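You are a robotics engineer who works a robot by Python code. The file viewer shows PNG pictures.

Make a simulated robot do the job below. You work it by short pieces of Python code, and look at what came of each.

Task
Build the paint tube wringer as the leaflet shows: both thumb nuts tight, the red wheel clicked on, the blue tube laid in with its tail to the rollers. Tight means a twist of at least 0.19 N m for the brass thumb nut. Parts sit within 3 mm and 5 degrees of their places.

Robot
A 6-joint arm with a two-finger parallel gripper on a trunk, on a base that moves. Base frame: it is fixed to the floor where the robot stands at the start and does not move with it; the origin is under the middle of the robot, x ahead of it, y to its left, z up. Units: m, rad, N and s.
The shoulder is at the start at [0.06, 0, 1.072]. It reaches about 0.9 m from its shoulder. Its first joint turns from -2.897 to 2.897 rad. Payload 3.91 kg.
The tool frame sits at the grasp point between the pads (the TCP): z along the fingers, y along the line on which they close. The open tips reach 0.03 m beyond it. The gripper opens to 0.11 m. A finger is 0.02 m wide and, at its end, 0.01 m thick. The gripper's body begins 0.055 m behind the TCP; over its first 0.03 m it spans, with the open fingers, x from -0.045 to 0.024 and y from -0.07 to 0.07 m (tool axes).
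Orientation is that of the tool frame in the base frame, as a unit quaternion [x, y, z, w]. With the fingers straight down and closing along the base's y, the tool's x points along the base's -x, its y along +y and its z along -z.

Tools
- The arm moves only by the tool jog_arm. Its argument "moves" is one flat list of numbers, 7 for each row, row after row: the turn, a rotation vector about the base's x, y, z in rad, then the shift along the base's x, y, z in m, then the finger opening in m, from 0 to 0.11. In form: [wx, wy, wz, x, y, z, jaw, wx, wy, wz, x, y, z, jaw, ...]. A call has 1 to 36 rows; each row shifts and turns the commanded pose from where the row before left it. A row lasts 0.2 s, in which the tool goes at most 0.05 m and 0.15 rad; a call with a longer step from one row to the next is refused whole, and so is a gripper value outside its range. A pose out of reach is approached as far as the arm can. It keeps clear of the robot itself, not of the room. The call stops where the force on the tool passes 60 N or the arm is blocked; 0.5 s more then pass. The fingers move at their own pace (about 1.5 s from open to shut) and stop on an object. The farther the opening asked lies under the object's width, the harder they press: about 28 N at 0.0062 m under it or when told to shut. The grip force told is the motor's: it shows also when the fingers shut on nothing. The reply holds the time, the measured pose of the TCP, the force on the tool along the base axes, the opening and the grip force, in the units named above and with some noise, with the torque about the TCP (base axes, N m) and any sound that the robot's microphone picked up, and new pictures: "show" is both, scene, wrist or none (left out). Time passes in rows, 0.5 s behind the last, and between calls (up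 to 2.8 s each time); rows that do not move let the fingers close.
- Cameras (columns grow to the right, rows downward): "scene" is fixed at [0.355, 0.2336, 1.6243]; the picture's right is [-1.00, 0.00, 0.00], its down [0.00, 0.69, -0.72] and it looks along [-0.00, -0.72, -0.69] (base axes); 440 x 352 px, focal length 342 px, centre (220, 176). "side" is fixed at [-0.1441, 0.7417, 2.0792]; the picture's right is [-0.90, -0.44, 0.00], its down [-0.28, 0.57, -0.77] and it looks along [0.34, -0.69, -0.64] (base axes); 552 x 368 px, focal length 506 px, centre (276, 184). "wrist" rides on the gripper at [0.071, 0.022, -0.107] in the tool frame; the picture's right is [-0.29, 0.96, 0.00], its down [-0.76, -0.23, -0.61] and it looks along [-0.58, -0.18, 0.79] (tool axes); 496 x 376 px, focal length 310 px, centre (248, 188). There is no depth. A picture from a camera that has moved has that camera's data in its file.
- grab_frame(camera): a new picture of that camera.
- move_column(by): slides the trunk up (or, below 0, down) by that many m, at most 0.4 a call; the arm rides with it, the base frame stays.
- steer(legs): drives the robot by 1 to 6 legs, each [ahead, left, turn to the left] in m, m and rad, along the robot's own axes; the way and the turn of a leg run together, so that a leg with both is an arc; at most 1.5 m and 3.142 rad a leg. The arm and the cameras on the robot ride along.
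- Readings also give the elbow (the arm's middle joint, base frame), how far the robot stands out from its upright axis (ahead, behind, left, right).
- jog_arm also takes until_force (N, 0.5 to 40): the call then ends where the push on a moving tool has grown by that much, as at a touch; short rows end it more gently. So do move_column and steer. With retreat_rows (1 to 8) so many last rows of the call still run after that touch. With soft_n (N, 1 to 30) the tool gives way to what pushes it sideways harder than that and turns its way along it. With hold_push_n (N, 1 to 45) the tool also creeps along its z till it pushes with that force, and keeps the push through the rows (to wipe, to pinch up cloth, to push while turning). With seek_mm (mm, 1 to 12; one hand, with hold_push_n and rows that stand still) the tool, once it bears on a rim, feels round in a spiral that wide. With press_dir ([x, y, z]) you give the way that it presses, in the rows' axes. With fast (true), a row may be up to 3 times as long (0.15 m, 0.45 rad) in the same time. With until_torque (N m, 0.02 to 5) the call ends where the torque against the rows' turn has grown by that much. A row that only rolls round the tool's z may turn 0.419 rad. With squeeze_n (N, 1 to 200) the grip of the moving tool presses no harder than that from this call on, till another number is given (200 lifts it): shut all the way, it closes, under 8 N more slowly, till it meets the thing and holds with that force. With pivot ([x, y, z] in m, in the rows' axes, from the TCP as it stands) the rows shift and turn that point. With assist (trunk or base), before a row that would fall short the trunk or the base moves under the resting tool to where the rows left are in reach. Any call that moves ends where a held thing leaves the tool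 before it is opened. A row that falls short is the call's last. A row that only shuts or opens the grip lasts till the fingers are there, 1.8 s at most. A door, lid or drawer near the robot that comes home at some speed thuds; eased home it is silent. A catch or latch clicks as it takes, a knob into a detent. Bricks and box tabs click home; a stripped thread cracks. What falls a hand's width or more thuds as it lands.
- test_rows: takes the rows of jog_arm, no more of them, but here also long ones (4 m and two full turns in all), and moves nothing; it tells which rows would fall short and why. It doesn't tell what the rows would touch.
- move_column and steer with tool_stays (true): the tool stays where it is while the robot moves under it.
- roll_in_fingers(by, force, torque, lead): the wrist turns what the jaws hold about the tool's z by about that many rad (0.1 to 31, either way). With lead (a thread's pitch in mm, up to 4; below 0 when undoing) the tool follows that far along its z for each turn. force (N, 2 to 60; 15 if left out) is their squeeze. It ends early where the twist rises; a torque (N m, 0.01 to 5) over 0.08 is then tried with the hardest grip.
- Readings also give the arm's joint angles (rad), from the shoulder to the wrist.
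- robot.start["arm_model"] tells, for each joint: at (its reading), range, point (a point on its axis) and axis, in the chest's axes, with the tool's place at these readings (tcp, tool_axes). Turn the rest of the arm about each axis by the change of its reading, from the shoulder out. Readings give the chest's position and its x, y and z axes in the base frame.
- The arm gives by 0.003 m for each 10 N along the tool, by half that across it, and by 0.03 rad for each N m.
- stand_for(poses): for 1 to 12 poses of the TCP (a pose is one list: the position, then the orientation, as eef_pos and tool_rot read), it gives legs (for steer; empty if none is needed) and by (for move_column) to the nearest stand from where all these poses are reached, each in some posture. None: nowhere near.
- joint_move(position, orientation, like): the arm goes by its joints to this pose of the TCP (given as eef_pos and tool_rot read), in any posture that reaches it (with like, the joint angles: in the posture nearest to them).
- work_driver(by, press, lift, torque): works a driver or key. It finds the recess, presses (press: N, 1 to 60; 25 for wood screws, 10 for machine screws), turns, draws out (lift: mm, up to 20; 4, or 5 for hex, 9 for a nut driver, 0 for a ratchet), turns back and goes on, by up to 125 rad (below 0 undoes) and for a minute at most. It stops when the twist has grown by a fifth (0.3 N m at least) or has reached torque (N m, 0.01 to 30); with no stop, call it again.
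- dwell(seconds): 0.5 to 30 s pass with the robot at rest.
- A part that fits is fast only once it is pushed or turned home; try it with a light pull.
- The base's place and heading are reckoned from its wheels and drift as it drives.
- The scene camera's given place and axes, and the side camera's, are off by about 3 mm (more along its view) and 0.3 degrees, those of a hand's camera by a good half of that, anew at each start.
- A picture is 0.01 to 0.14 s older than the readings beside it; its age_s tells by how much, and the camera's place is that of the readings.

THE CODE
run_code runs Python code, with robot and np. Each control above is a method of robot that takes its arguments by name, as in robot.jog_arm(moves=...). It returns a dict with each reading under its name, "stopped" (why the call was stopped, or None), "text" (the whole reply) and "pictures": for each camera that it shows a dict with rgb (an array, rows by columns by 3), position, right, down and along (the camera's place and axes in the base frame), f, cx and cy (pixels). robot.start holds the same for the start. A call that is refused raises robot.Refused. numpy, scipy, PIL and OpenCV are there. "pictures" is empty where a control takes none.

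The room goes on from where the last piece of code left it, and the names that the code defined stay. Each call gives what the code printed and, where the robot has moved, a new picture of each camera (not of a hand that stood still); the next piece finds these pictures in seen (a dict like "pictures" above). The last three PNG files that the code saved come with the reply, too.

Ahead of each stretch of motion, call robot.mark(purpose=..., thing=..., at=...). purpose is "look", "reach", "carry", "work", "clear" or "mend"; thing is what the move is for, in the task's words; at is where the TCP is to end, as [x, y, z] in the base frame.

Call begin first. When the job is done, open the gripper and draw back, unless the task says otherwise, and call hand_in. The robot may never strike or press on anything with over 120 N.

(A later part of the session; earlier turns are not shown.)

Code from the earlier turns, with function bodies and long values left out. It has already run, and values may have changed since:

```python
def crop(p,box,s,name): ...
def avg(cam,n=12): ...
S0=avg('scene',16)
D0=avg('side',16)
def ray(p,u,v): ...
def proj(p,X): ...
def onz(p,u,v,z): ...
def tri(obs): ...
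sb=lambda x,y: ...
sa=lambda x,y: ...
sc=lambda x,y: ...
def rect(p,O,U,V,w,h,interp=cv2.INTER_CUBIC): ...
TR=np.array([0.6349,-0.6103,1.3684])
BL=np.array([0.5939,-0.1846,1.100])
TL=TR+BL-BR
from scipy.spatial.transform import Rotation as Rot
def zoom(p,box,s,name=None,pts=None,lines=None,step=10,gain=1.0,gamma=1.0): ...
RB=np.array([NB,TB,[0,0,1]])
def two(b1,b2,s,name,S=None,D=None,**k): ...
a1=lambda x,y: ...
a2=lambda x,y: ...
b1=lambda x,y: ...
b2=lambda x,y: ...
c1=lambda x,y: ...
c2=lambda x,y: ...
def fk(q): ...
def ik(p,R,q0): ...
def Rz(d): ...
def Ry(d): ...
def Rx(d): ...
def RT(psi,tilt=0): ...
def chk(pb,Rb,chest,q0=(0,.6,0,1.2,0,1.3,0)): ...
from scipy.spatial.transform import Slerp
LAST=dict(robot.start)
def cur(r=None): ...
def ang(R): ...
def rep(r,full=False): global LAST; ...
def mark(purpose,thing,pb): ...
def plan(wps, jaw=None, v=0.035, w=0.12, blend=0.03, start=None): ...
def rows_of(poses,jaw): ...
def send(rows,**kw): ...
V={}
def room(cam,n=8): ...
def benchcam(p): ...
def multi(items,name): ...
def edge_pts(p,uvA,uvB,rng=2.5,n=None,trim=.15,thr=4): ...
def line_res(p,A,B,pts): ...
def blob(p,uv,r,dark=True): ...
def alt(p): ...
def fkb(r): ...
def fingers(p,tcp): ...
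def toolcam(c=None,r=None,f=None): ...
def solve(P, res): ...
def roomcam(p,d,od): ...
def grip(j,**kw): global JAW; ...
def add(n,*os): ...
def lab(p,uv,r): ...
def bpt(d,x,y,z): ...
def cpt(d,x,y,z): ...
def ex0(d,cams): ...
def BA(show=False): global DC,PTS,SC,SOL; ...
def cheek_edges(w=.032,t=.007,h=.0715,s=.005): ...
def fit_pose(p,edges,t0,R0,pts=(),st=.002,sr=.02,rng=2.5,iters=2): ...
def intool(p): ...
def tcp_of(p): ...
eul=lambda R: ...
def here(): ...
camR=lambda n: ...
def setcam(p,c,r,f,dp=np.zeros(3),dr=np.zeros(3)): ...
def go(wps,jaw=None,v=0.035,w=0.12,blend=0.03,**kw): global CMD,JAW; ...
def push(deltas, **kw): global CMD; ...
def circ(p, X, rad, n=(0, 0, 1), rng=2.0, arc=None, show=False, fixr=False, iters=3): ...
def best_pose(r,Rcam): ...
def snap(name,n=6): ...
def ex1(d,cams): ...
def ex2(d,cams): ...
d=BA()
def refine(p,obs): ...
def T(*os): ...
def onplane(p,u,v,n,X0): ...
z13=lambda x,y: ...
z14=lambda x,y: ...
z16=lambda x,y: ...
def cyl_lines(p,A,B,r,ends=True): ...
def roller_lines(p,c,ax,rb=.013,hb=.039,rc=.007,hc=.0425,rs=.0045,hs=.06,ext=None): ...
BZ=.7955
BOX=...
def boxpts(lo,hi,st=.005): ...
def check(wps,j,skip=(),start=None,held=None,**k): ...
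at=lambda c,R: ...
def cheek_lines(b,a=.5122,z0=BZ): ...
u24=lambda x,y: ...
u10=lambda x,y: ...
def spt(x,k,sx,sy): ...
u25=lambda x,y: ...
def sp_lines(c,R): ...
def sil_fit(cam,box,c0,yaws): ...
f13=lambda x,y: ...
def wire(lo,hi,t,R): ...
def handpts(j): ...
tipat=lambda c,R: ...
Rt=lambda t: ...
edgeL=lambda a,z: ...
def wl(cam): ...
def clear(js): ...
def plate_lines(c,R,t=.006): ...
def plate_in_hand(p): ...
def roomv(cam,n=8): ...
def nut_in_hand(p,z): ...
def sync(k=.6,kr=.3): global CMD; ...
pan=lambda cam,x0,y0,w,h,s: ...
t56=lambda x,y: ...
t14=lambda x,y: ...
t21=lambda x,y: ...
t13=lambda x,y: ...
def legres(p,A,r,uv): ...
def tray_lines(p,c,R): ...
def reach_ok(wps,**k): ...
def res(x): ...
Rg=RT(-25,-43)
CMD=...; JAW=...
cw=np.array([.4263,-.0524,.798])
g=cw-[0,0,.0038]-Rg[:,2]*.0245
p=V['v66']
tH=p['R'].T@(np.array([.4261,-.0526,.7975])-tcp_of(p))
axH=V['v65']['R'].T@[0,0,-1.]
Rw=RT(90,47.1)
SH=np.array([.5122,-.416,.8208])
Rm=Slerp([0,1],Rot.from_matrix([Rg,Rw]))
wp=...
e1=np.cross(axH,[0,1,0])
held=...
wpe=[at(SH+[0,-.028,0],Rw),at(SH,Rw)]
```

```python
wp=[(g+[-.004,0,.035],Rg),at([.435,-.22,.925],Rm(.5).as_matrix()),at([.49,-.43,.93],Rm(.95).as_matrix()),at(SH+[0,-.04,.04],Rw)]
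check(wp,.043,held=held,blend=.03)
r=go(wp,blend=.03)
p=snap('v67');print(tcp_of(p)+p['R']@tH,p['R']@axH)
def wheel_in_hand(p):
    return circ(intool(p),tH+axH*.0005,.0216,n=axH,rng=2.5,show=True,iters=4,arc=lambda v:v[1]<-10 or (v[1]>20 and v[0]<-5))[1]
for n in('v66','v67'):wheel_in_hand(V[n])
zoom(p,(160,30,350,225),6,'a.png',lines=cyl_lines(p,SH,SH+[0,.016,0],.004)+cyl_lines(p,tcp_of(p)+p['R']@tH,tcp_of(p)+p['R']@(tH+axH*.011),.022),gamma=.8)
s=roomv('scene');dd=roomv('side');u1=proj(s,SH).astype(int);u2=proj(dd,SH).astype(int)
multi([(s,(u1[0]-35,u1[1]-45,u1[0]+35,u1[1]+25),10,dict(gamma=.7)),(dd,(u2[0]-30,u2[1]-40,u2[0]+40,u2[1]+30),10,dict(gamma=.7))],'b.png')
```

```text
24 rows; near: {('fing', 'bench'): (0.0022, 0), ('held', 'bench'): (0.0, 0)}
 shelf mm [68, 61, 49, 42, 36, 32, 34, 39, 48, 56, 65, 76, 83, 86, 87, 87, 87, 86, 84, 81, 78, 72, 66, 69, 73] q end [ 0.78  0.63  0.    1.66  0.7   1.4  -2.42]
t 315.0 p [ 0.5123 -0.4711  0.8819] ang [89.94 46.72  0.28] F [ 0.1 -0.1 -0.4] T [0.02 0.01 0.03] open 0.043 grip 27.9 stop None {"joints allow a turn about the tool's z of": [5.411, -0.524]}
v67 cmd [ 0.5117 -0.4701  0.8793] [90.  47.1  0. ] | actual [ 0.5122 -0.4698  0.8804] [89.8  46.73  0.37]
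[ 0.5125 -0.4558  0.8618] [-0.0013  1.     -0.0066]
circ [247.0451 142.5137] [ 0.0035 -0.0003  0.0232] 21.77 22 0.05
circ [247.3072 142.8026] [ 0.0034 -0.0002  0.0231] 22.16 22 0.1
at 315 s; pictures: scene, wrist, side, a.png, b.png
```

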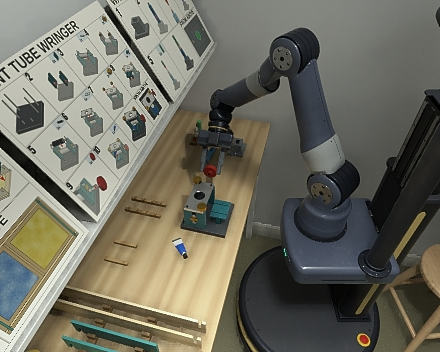

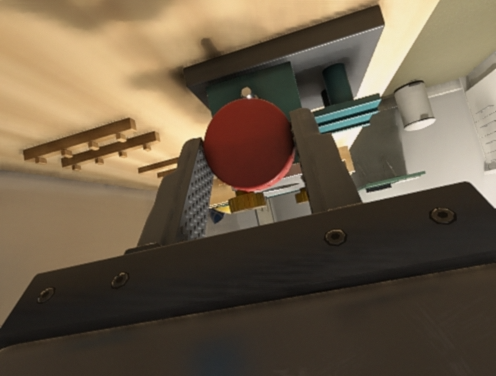

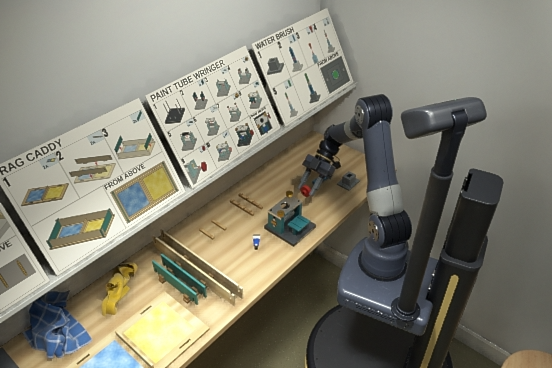

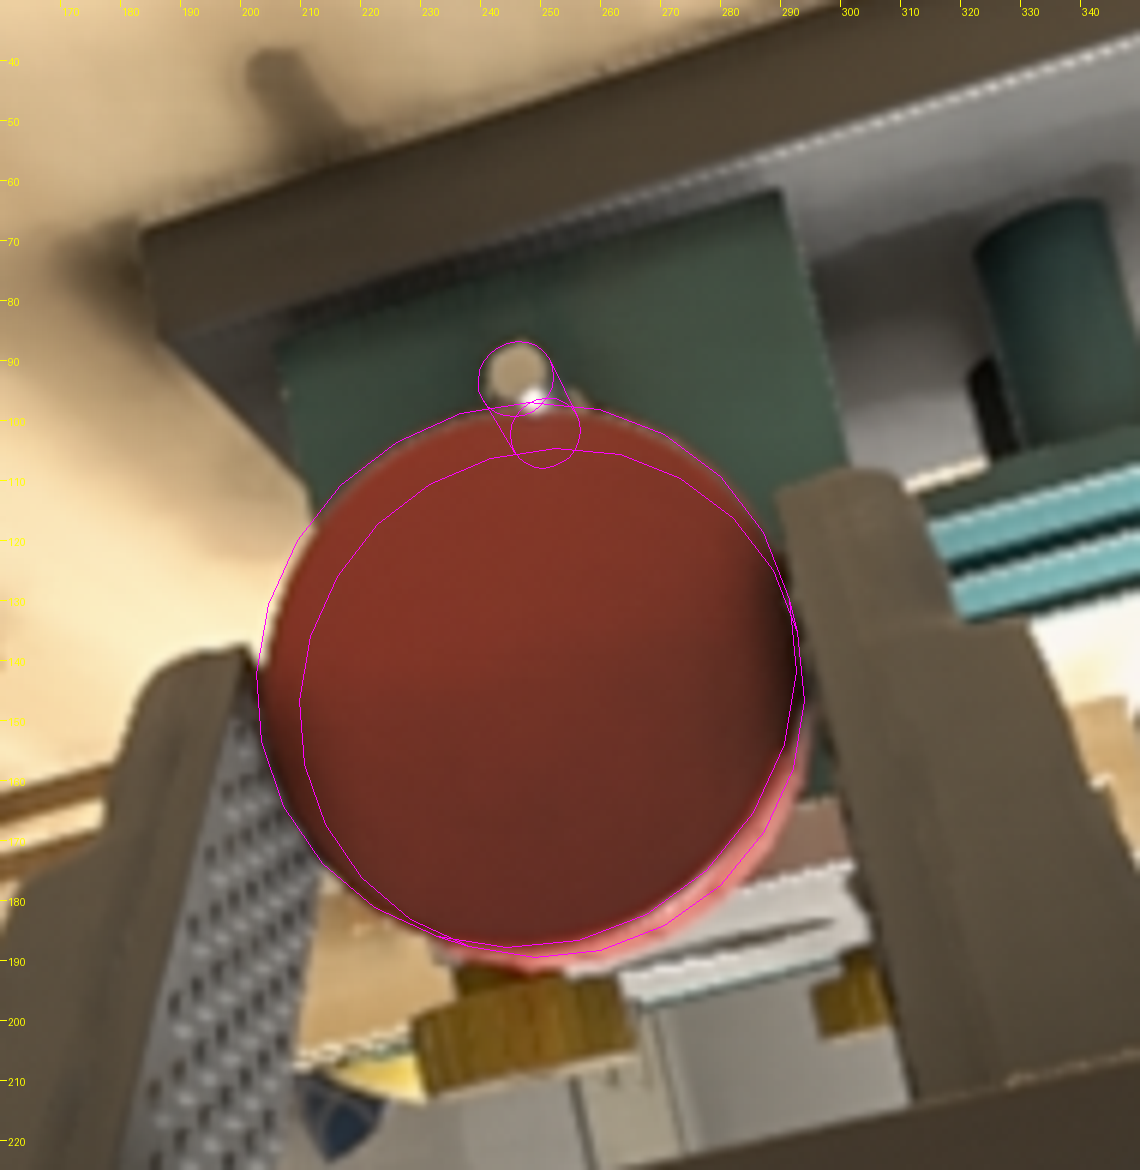

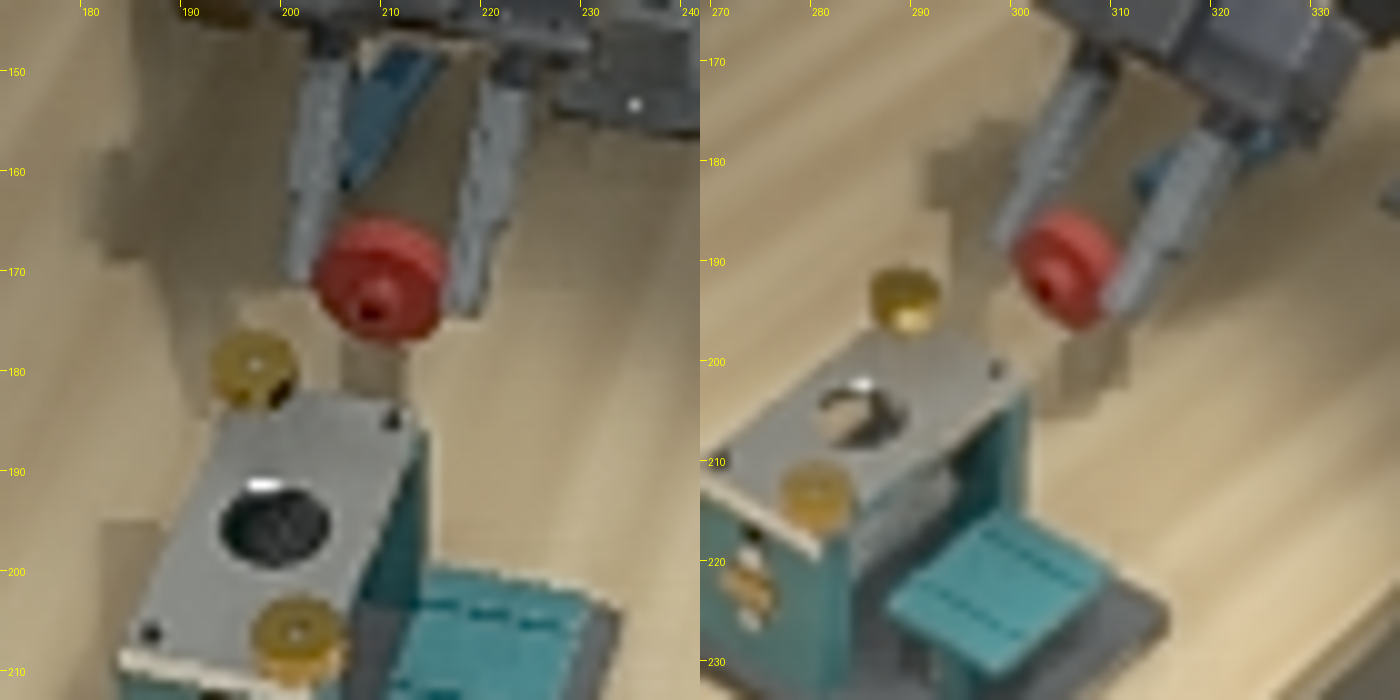

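```python
tH=np.array([.0037,0,.0227]);c=tcp_of(p)+p['R']@tH
print('hub',onz(s,209,173.9,c[2])-c,onz(dd,303.5,193,c[2])-c)
SH=onplane(p,246.5,91.8,[0,1,0],[0,-.4163,0]);print(SH)
sync(.5,.6)
r=go([at(SH+[0,-.031,.004],Rw),at(SH+[0,-.024,0],Rw)],v=.014,blend=.005)
p=snap('v68');print(tcp_of(p)+p['R']@(tH+axH*.018),p['R']@axH)
def cmp_pts(pa,pb,Xs,rad=6):
    # shift (px) of small patches between two pictures, beyond what the poses predict
    for X in Xs:
        ua,ub=proj(pa,X),proj(pb,X);sc=np.linalg.norm(X-pa['position'])/np.linalg.norm(X-pb['position'])
        print(np.round(ua,1),np.round(ub,1))
legX=np.array([.4478,-.3535,.7955])
L=[[bpt(d,-.095,-d['eR'],.0015),bpt(d,d['eB'],-d['eR'],.0015),bpt(d,d['eB'],-d['eR'],-.0135)],[[.4802,-.3887,.7955],[.4802,-.3887,.8665]],[[.5442,-.3887,.7955],[.5442,-.3887,.8665]]]
multi([(V['v67'],(160,20,320,140),5,dict(lines=L,gamma=.7)),(p,(150,70,310,190),5,dict(lines=L,gamma=.7))],'a.png')
```

```text
hub [0.0019 0.0152 0.    ] [0.0015 0.0167 0.    ]
[ 0.5116 -0.4163  0.8202]
t 316.6 p [ 0.5126 -0.4559  0.8374] ang [90.28 47.29  0.02] F [ 0.3 -0.7 -1.2] T [-0.    0.01  0.  ] open 0.043 grip 27.7 stop None {"joints allow a turn about the tool's z of": [5.411, -0.524]}
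v68 cmd [ 0.5116 -0.4544  0.8383] [90.  47.1  0. ] | actual [ 0.5124 -0.4548  0.8379] [90.29 47.26 -0.11]
[ 0.5123 -0.4227  0.8198] [-0.0036  1.      0.0028]
at 317 s; pictures: scene, wrist, side, a.png
```

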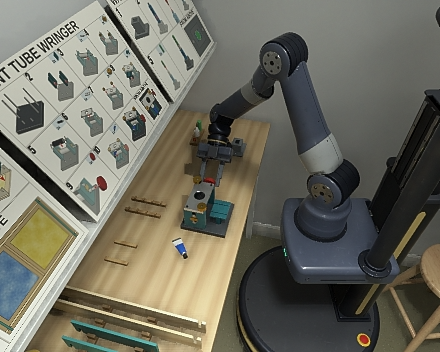

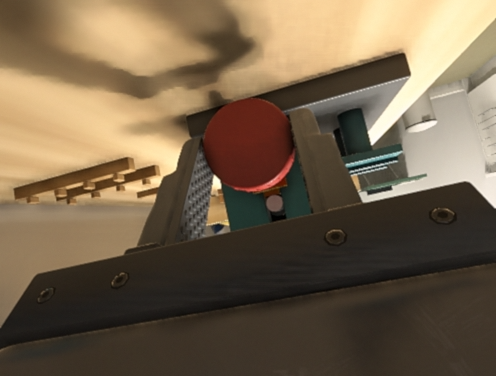

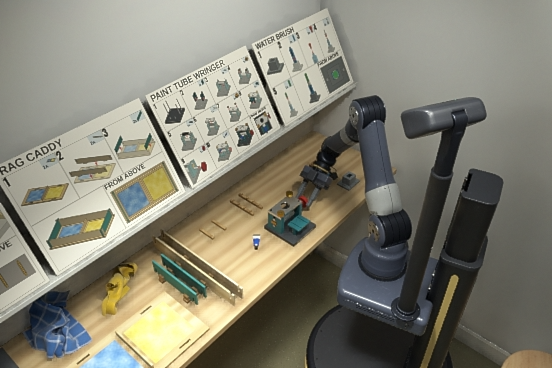

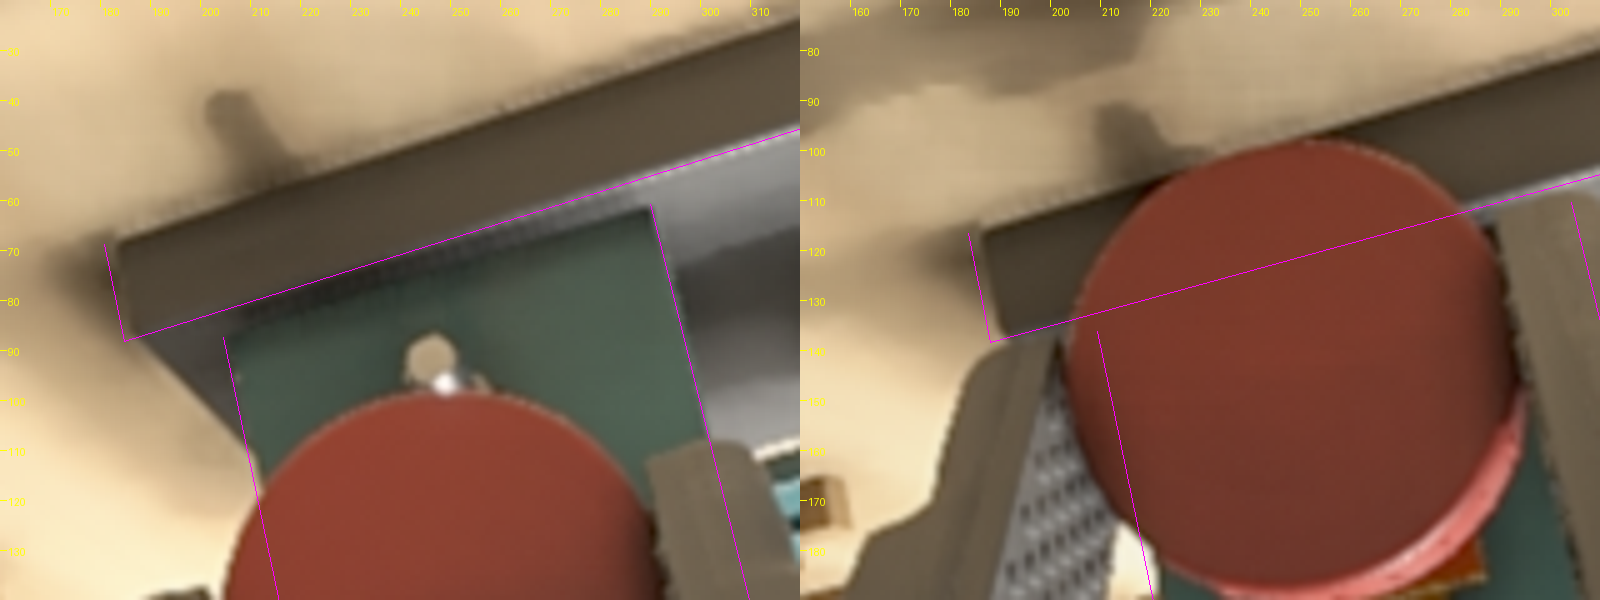

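```python
mark('work','red wheel',at(SH+[0,-.002,0],Rw)[0])
r=push([[-.0005,.0015,.0003]]+[[0,.0012,0]]*22,until_force=6)
print(LAST['text'].split('\n')[-3:])
p=snap('v69');print('hub end',tcp_of(p)+p['R']@(tH+axH*.018),p['R']@axH);wheel_in_hand(p)
zoom(p,(150,70,350,225),5,'a.png',lines=L,gamma=.7)
```

```text
t 321.6 p [ 0.5118 -0.4308  0.8398] ang [90.05 46.86 -0.2 ] F [-0.1  0.1 -1.5] T [-0.05  0.02 -0.01] open 0.043 grip 27.6 stop stopped in row 23: the force on the tool changed by as much as was asked; the commanded pose now lies on the row's line, as far along as the tool got {"joints allow a turn about the tool's z of": [5.411, -0.524], 'heard': 'snap', 'stopped in row 23': "the force on the tool changed by as much as was asked; the commanded pose now lies on the row's line, as far along as the tool got"}
wanted [ 0.5111 -0.4265  0.8386] fk [ 0.511  -0.4307  0.8387]
['chest axes: [[1.0, 0.0017, -0.0006], [-0.0017, 1.0, 0.0002], [0.0006, -0.0002, 1.0]]', 'heard: snap', "stopped in row 23: the force on the tool changed by as much as was asked; the commanded pose now lies on the row's line, as far along as the tool got"]
v69 cmd [ 0.5111 -0.4307  0.8386] [90.  47.1  0. ] | actual [ 0.511  -0.4307  0.8387] [90.03 46.84 -0.16]
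hub end [ 0.5111 -0.3987  0.8204] [ 0.0016  1.     -0.0046]
circ [247.187 143.445] [ 0.0032 -0.0003  0.0229] 22.41 21 0.07
at 322 s; pictures: scene, wrist, side, a.png
```

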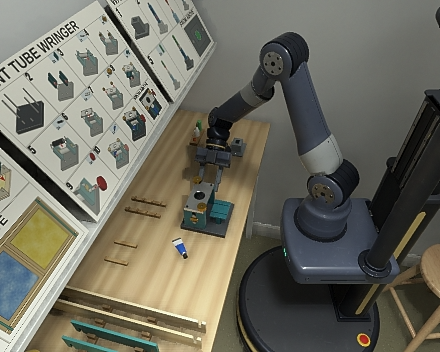

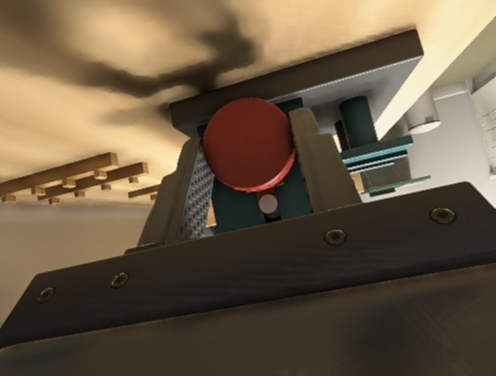

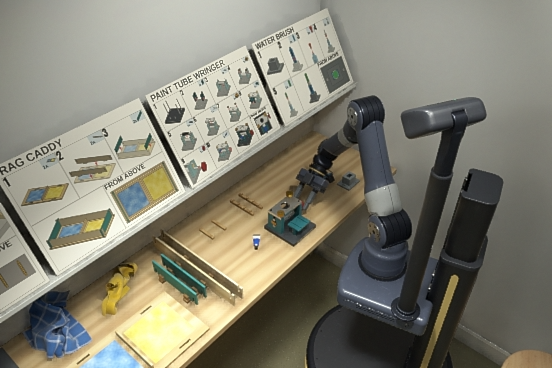

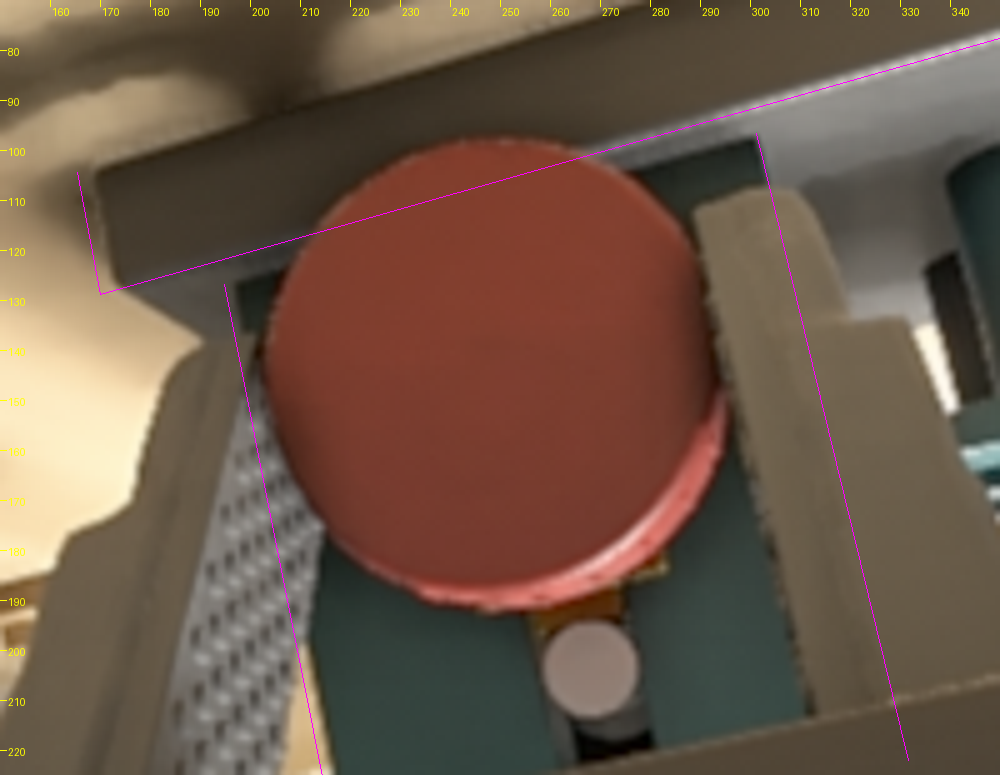

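```python
r=push([[0,-.0006,0]]*12,until_force=3.5)
p=snap('v70');print('hub end',tcp_of(p)+p['R']@(tH+axH*.018));wheel_in_hand(p)
s=roomv('scene');dd=roomv('side')
multi([(s,(170,165,240,235),10,dict(gamma=.7)),(dd,(258,180,328,250),10,dict(gamma=.7))],'b.png')
```

```text
t 323.8 p [ 0.5113 -0.4329  0.8368] ang [90.01 47.08 -0.16] F [ 1.9  0.9 -2.5] T [-0.01 -0.01 -0.05] open 0.043 grip 27.9 stop stopped in row 8: the force on the tool changed by as much as was asked; the commanded pose now lies on the row's line, as far along as the tool got {"joints allow a turn about the tool's z of": [5.411, -0.524], 'stopped in row 8': "the force on the tool changed by as much as was asked; the commanded pose now lies on the row's line, as far along as the tool got"}
wanted [ 0.5111 -0.4379  0.8386] fk [ 0.511  -0.4328  0.8374]
v70 cmd [ 0.5111 -0.4328  0.8386] [90.  47.1  0. ] | actual [ 0.511  -0.4328  0.8374] [89.91 47.13 -0.09]
hub end [ 0.5111 -0.4007  0.8193]
circ [247.2248 143.5312] [ 0.0031 -0.0003  0.0229] 22.48 21 0.09
at 324 s; pictures: scene, wrist, side, b.png
```

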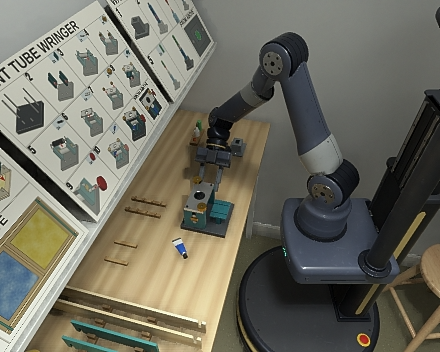

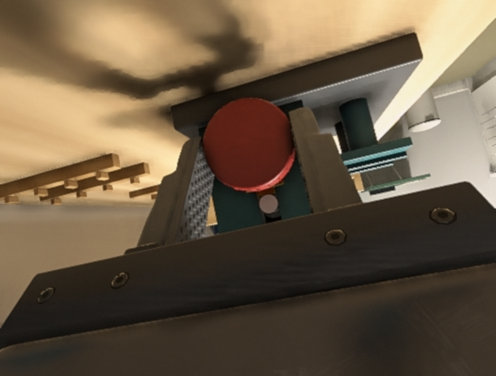

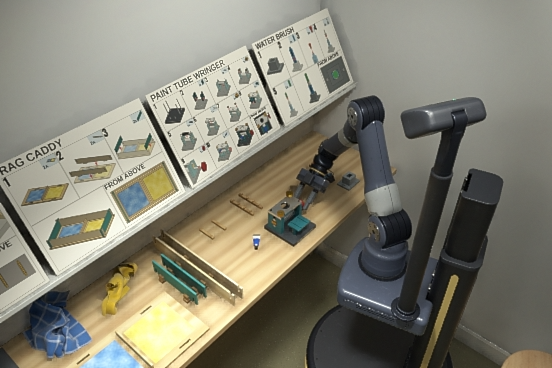

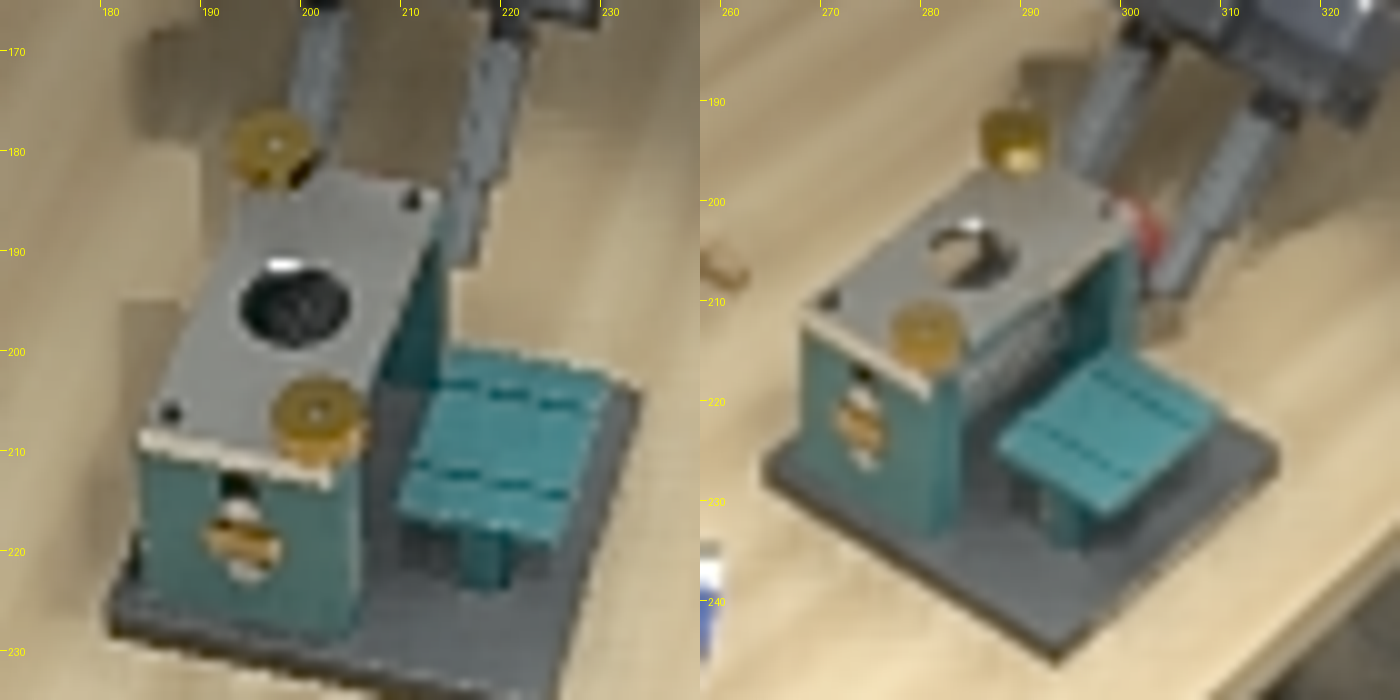

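```python
multi([(V['v47'],(110,50,170,165),7,{}),(V['v17'],(310,0,460,125),6.4,{})],'a.png')
multi([(V['v10'],(55,0,165,100),7,{}),(V['v62'],(380,45,496,135),6.5,{})],'b.png')
```

```text
at 324 s; pictures: a.png, b.png
```

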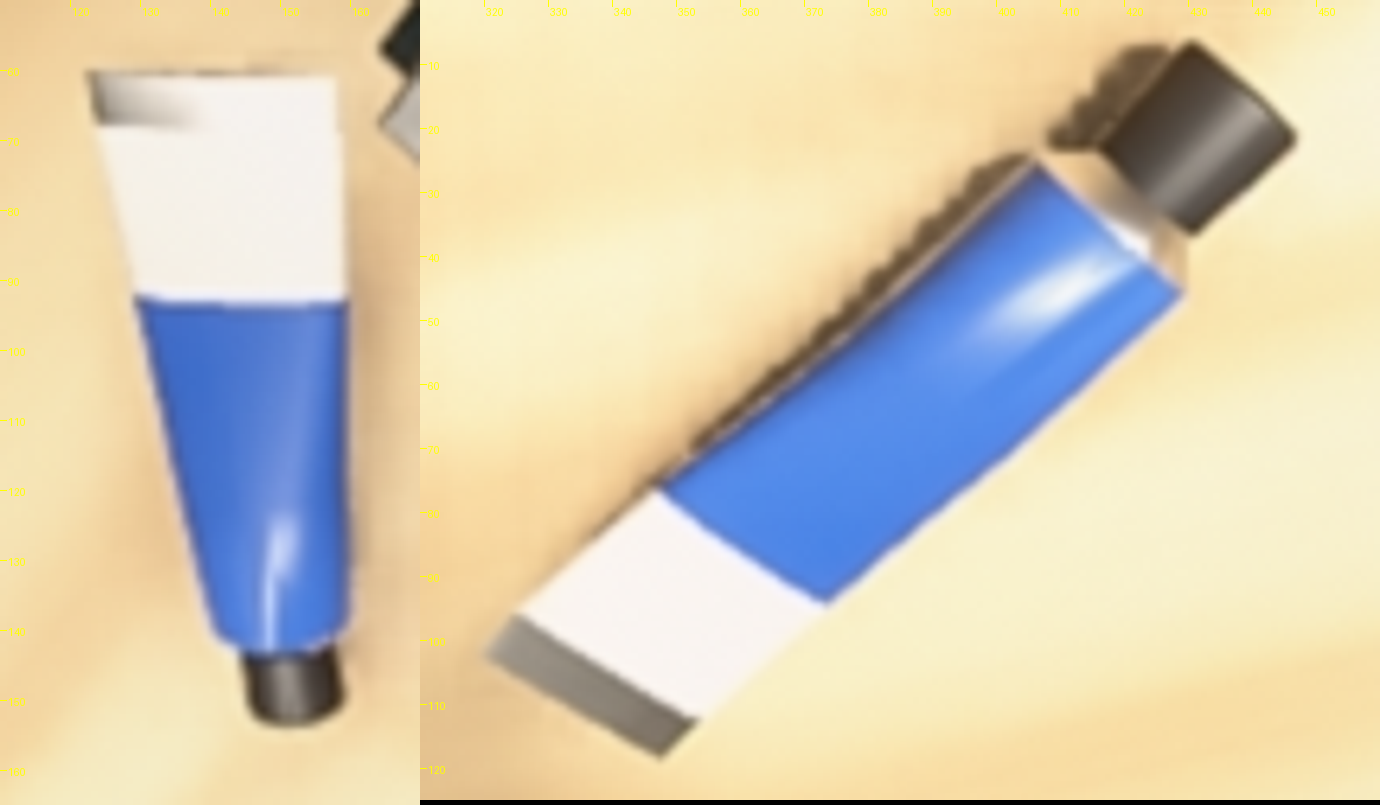

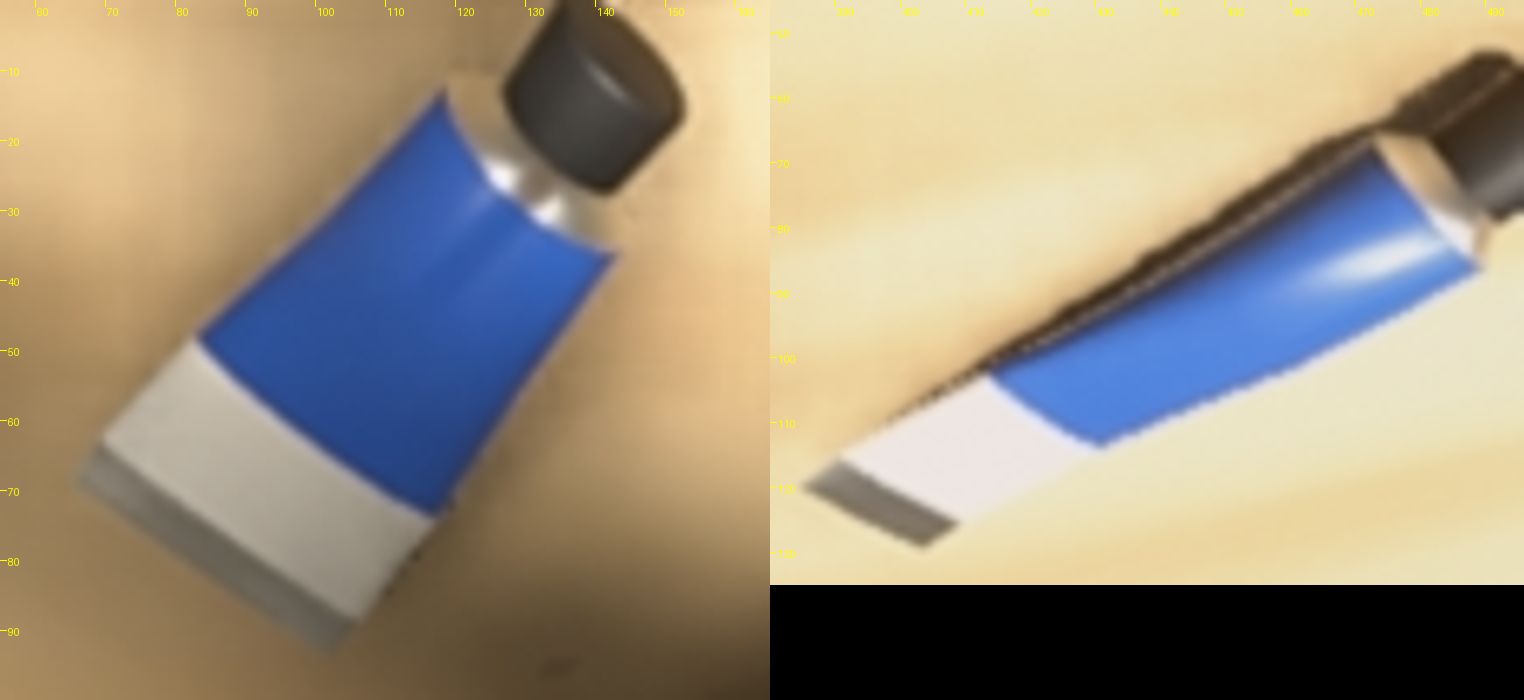

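```python
import inspect
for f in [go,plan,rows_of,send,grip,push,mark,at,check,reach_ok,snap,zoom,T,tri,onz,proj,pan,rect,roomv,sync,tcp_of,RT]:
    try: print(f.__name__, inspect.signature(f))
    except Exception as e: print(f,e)
print(CMD, JAW)
print(list(V.keys()))
print(BOX)
for nm,obs in {
 'tailA':[('v17',320,102.5),('v10',65.7,68.6)],
 'tailB':[('v17',347.7,118.6),('v10',102.3,94)],
 'bndA':[('v17',346.6,76),('v10',82.9,48.3)],
 'bndB':[('v17',373.6,94.8),('v10',117,74.1)],
 }.items():
    try:
        print(nm, T(*obs))
    except Exception as e:
        print(nm,'err',e)
for k in ['v17','v10','v47','v62']:
    print(k,{kk:(np.round(vv,4) if kk!='rgb' and not isinstance(vv,(dict,str)) and np.size(vv)<20 else None) for kk,vv in V[k].items()})
```

```text
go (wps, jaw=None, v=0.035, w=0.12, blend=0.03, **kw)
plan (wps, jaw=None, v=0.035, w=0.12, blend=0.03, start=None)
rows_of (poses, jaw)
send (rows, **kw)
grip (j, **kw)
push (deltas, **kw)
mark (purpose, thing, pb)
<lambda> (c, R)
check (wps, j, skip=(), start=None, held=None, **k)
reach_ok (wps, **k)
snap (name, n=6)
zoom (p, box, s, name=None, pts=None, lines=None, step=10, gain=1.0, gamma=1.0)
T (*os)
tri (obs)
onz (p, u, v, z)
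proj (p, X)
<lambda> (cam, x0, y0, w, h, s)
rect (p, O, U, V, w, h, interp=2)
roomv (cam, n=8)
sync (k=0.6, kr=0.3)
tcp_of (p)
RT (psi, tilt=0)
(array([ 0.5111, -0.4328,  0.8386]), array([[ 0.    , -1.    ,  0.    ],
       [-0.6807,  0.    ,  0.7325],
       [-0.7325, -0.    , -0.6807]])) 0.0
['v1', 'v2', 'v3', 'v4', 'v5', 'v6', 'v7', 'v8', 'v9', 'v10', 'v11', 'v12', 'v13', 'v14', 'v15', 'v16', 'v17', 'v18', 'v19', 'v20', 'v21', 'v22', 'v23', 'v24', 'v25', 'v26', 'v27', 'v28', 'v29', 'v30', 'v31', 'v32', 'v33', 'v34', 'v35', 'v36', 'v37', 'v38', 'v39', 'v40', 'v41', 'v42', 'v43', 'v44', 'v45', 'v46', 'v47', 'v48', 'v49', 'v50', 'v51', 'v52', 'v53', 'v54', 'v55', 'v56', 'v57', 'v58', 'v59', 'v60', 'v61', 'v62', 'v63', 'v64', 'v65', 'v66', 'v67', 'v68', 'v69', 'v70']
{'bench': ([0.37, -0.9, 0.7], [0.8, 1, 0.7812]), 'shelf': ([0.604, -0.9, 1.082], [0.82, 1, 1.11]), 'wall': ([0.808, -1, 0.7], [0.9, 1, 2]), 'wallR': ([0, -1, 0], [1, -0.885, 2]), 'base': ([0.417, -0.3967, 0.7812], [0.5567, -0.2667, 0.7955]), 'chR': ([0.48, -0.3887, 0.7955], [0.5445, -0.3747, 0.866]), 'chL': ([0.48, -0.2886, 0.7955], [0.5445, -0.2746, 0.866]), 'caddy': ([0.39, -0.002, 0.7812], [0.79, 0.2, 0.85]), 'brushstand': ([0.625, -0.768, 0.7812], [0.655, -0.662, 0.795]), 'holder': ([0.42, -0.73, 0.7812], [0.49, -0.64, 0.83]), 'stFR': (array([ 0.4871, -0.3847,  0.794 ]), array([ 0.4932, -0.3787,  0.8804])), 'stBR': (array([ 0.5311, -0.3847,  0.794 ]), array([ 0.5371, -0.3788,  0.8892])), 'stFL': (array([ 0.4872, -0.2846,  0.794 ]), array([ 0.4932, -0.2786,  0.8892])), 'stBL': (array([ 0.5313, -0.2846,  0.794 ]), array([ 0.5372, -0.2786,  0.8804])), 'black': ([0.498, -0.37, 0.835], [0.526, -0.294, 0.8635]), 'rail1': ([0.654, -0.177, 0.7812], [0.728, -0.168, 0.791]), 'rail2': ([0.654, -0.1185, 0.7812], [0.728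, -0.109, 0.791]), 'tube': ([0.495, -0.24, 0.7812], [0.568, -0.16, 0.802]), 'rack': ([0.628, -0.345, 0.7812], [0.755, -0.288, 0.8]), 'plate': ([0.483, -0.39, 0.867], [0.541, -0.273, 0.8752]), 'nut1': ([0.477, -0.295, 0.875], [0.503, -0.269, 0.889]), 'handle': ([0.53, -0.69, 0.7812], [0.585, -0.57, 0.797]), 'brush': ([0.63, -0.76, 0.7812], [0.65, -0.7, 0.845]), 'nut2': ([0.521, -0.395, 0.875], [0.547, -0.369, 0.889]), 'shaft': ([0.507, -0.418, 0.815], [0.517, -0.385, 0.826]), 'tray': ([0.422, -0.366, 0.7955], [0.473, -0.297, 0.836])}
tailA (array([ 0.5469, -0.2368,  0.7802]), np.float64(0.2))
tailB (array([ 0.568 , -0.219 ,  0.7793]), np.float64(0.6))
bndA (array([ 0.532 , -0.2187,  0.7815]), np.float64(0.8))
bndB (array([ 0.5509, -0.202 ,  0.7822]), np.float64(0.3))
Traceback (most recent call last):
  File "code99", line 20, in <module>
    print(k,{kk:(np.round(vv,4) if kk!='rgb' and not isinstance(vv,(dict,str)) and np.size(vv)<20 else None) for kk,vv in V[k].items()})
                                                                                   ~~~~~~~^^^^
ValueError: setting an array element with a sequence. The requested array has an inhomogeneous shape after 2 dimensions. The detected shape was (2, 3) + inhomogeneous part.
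at 324 s; pictures: none, as the robot has not moved
```

```python
for nm,obs in {
 'tailA':[('v17',320,102.5),('v10',65.7,68.6),('v62',384.6,119.8)],
 'tailB':[('v17',347.7,118.6),('v10',102.3,94),('v62',403.7,129.3)],
 'tailA47a':[('v17',320,102.5),('v10',65.7,68.6),('v47',122.1,60.1)],
 'tailA47b':[('v17',320,102.5),('v10',65.7,68.6),('v47',158,60.7)],
 'tailB47a':[('v17',347.7,118.6),('v10',102.3,94),('v47',122.1,60.1)],
 'bndA':[('v17',346.6,76),('v10',82.9,48.3),('v62',413.4,102.4)],
 'bndB':[('v17',373.6,94.8),('v10',117,74.1),('v62',430.8,114)],
 'shA':[('v17',406.6,24.7),('v10',118.1,12.6),('v62',473.2,66.5)],
 'shB':[('v17',429.2,45.6),('v10',143.3,36),('v62',489.4,86.2)],
 }.items():
    print(nm, T(*obs))
from PIL import Image
im=rect(S0,TL,TR-TL,BL-TL,1500,1080)
Image.fromarray(np.clip(im,0,255).astype(np.uint8)).save('leaf.png')
zoom(V['v17'],(300,0,470,130),7,'t17.png')
zoom(V['v47'],(100,40,190,170),8,'t47.png')
```

```text
tailA (array([ 0.5473, -0.237 ,  0.7791]), np.float64(0.7))
tailB (array([ 0.5682, -0.2189,  0.7786]), np.float64(0.8))
tailA47a (array([ 0.5542, -0.2321,  0.7813]), np.float64(22.3))
tailA47b (array([ 0.547 , -0.2375,  0.7793]), np.float64(1.3))
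tailB47a (array([ 0.5677, -0.2191,  0.7794]), np.float64(0.9))
bndA (array([ 0.532 , -0.2186,  0.781 ]), np.float64(1.1))
bndB (array([ 0.5511, -0.202 ,  0.7816]), np.float64(0.4))
shA (array([ 0.5084, -0.1866,  0.7844]), np.float64(2.9))
shB (array([ 0.5214, -0.1747,  0.791 ]), np.float64(0.7))
at 324 s; pictures: leaf.png, t17.png, t47.png
```

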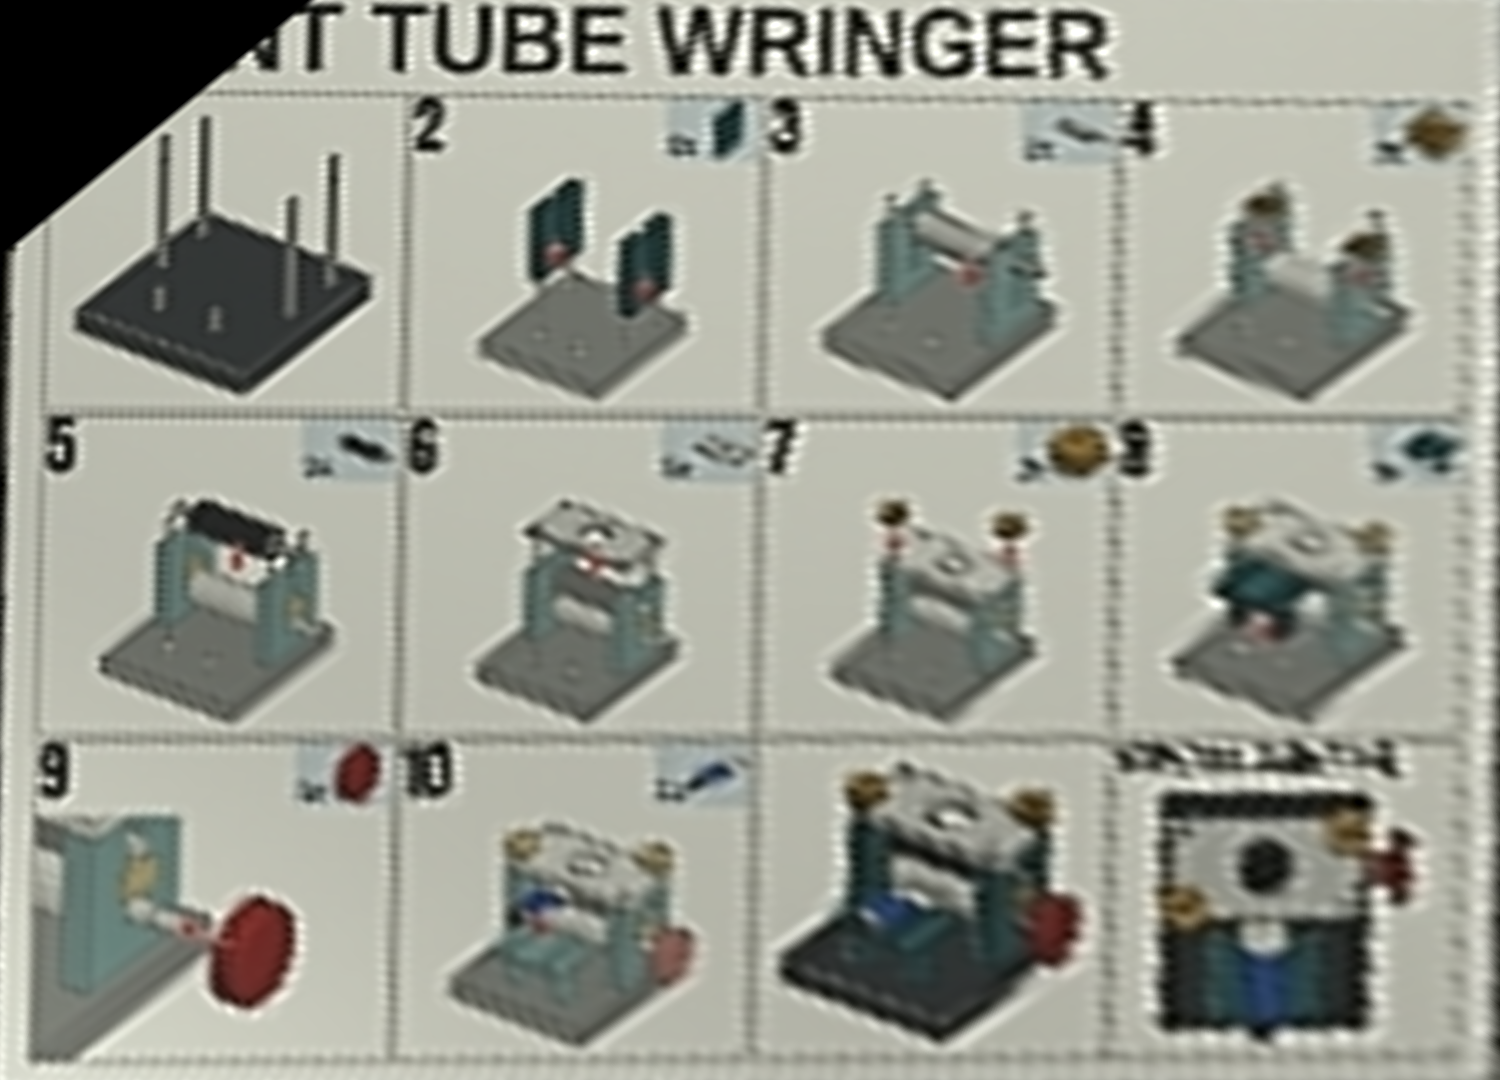

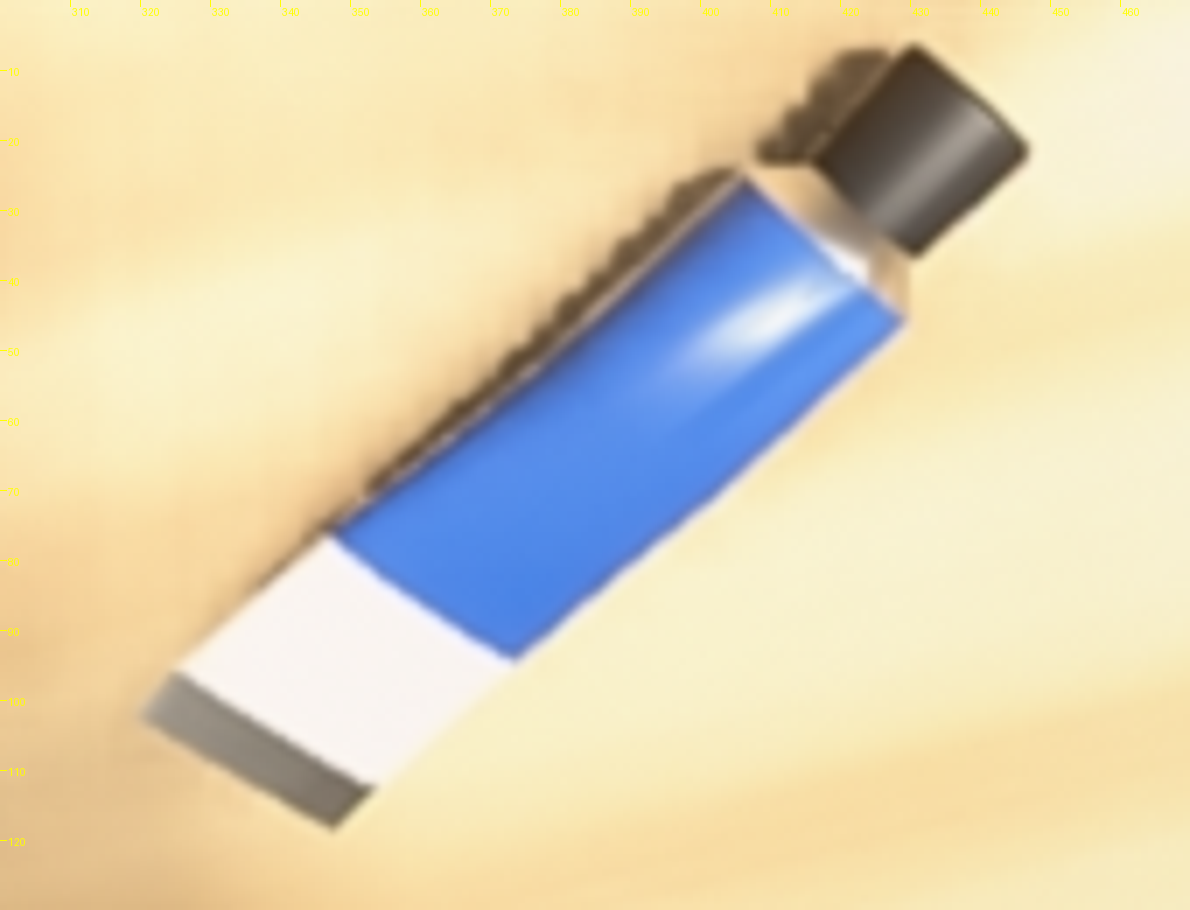

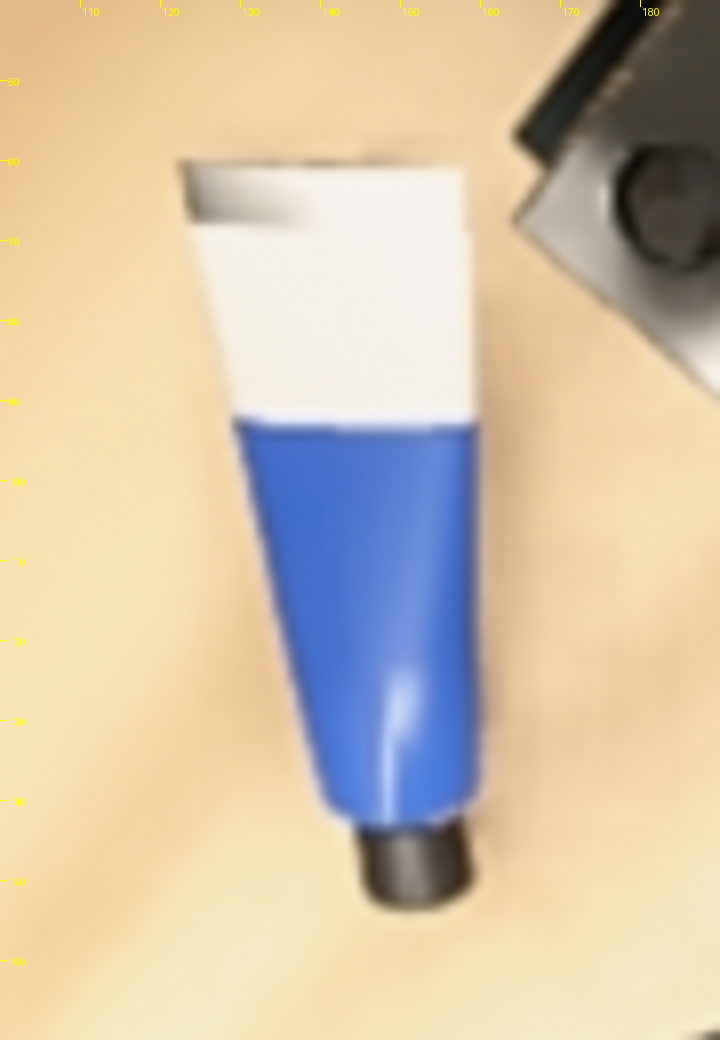

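```python
print('TL,TR,BL',TL,TR,BL, 'bench',RB@TL,RB@TR,RB@BL)
def lp(x,y): return TL+(TR-TL)*x/1500+(BL-TL)*y/1080
for nm,c in (('S',S0),('D',D0)):
    print(nm,[np.round(proj(c,lp(x,y)),1) for x,y in ((1160,795),(1370,795),(1370,1030),(1160,1030))], c['rgb'].dtype, c['rgb'].shape)
sc=roomv('scene',24); sd=roomv('side',24)
print(sc.keys())
Image.fromarray(np.clip(sc['rgb'],0,255).astype(np.uint8)).resize((1320,1056),Image.LANCZOS).save('sc.png')
Image.fromarray(np.clip(sd['rgb'],0,255).astype(np.uint8)).resize((1380,920),Image.LANCZOS).save('sd.png')
Image.fromarray(np.clip(V['v70']['rgb'],0,255).astype(np.uint8)).resize((992,752),Image.LANCZOS).save('w.png')
```

```text
TL,TR,BL [ 0.7355 -0.208   1.3601] [ 0.6349 -0.6103  1.3684] [ 0.5939 -0.1846  1.1   ] bench [ 0.7641 -0.0199  1.3601] [ 0.766  -0.4346  1.3684] [ 0.6211 -0.0322  1.1   ]
S [array([138.9,  99.8]), array([148. ,  87.7]), array([162.3, 107.6]), array([154.2, 120.1])] uint8 (352, 440, 3)
D [array([253.3, 118.5]), array([264.9, 111.1]), array([272.4, 128.2]), array([261.2, 135.8])] uint8 (368, 552, 3)
dict_keys(['position', 'right', 'down', 'along', 'f', 'cx', 'cy', 'age_s', 'rgb', 'f64', 'reply'])
at 324 s; pictures: sc.png, sd.png, w.png
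```

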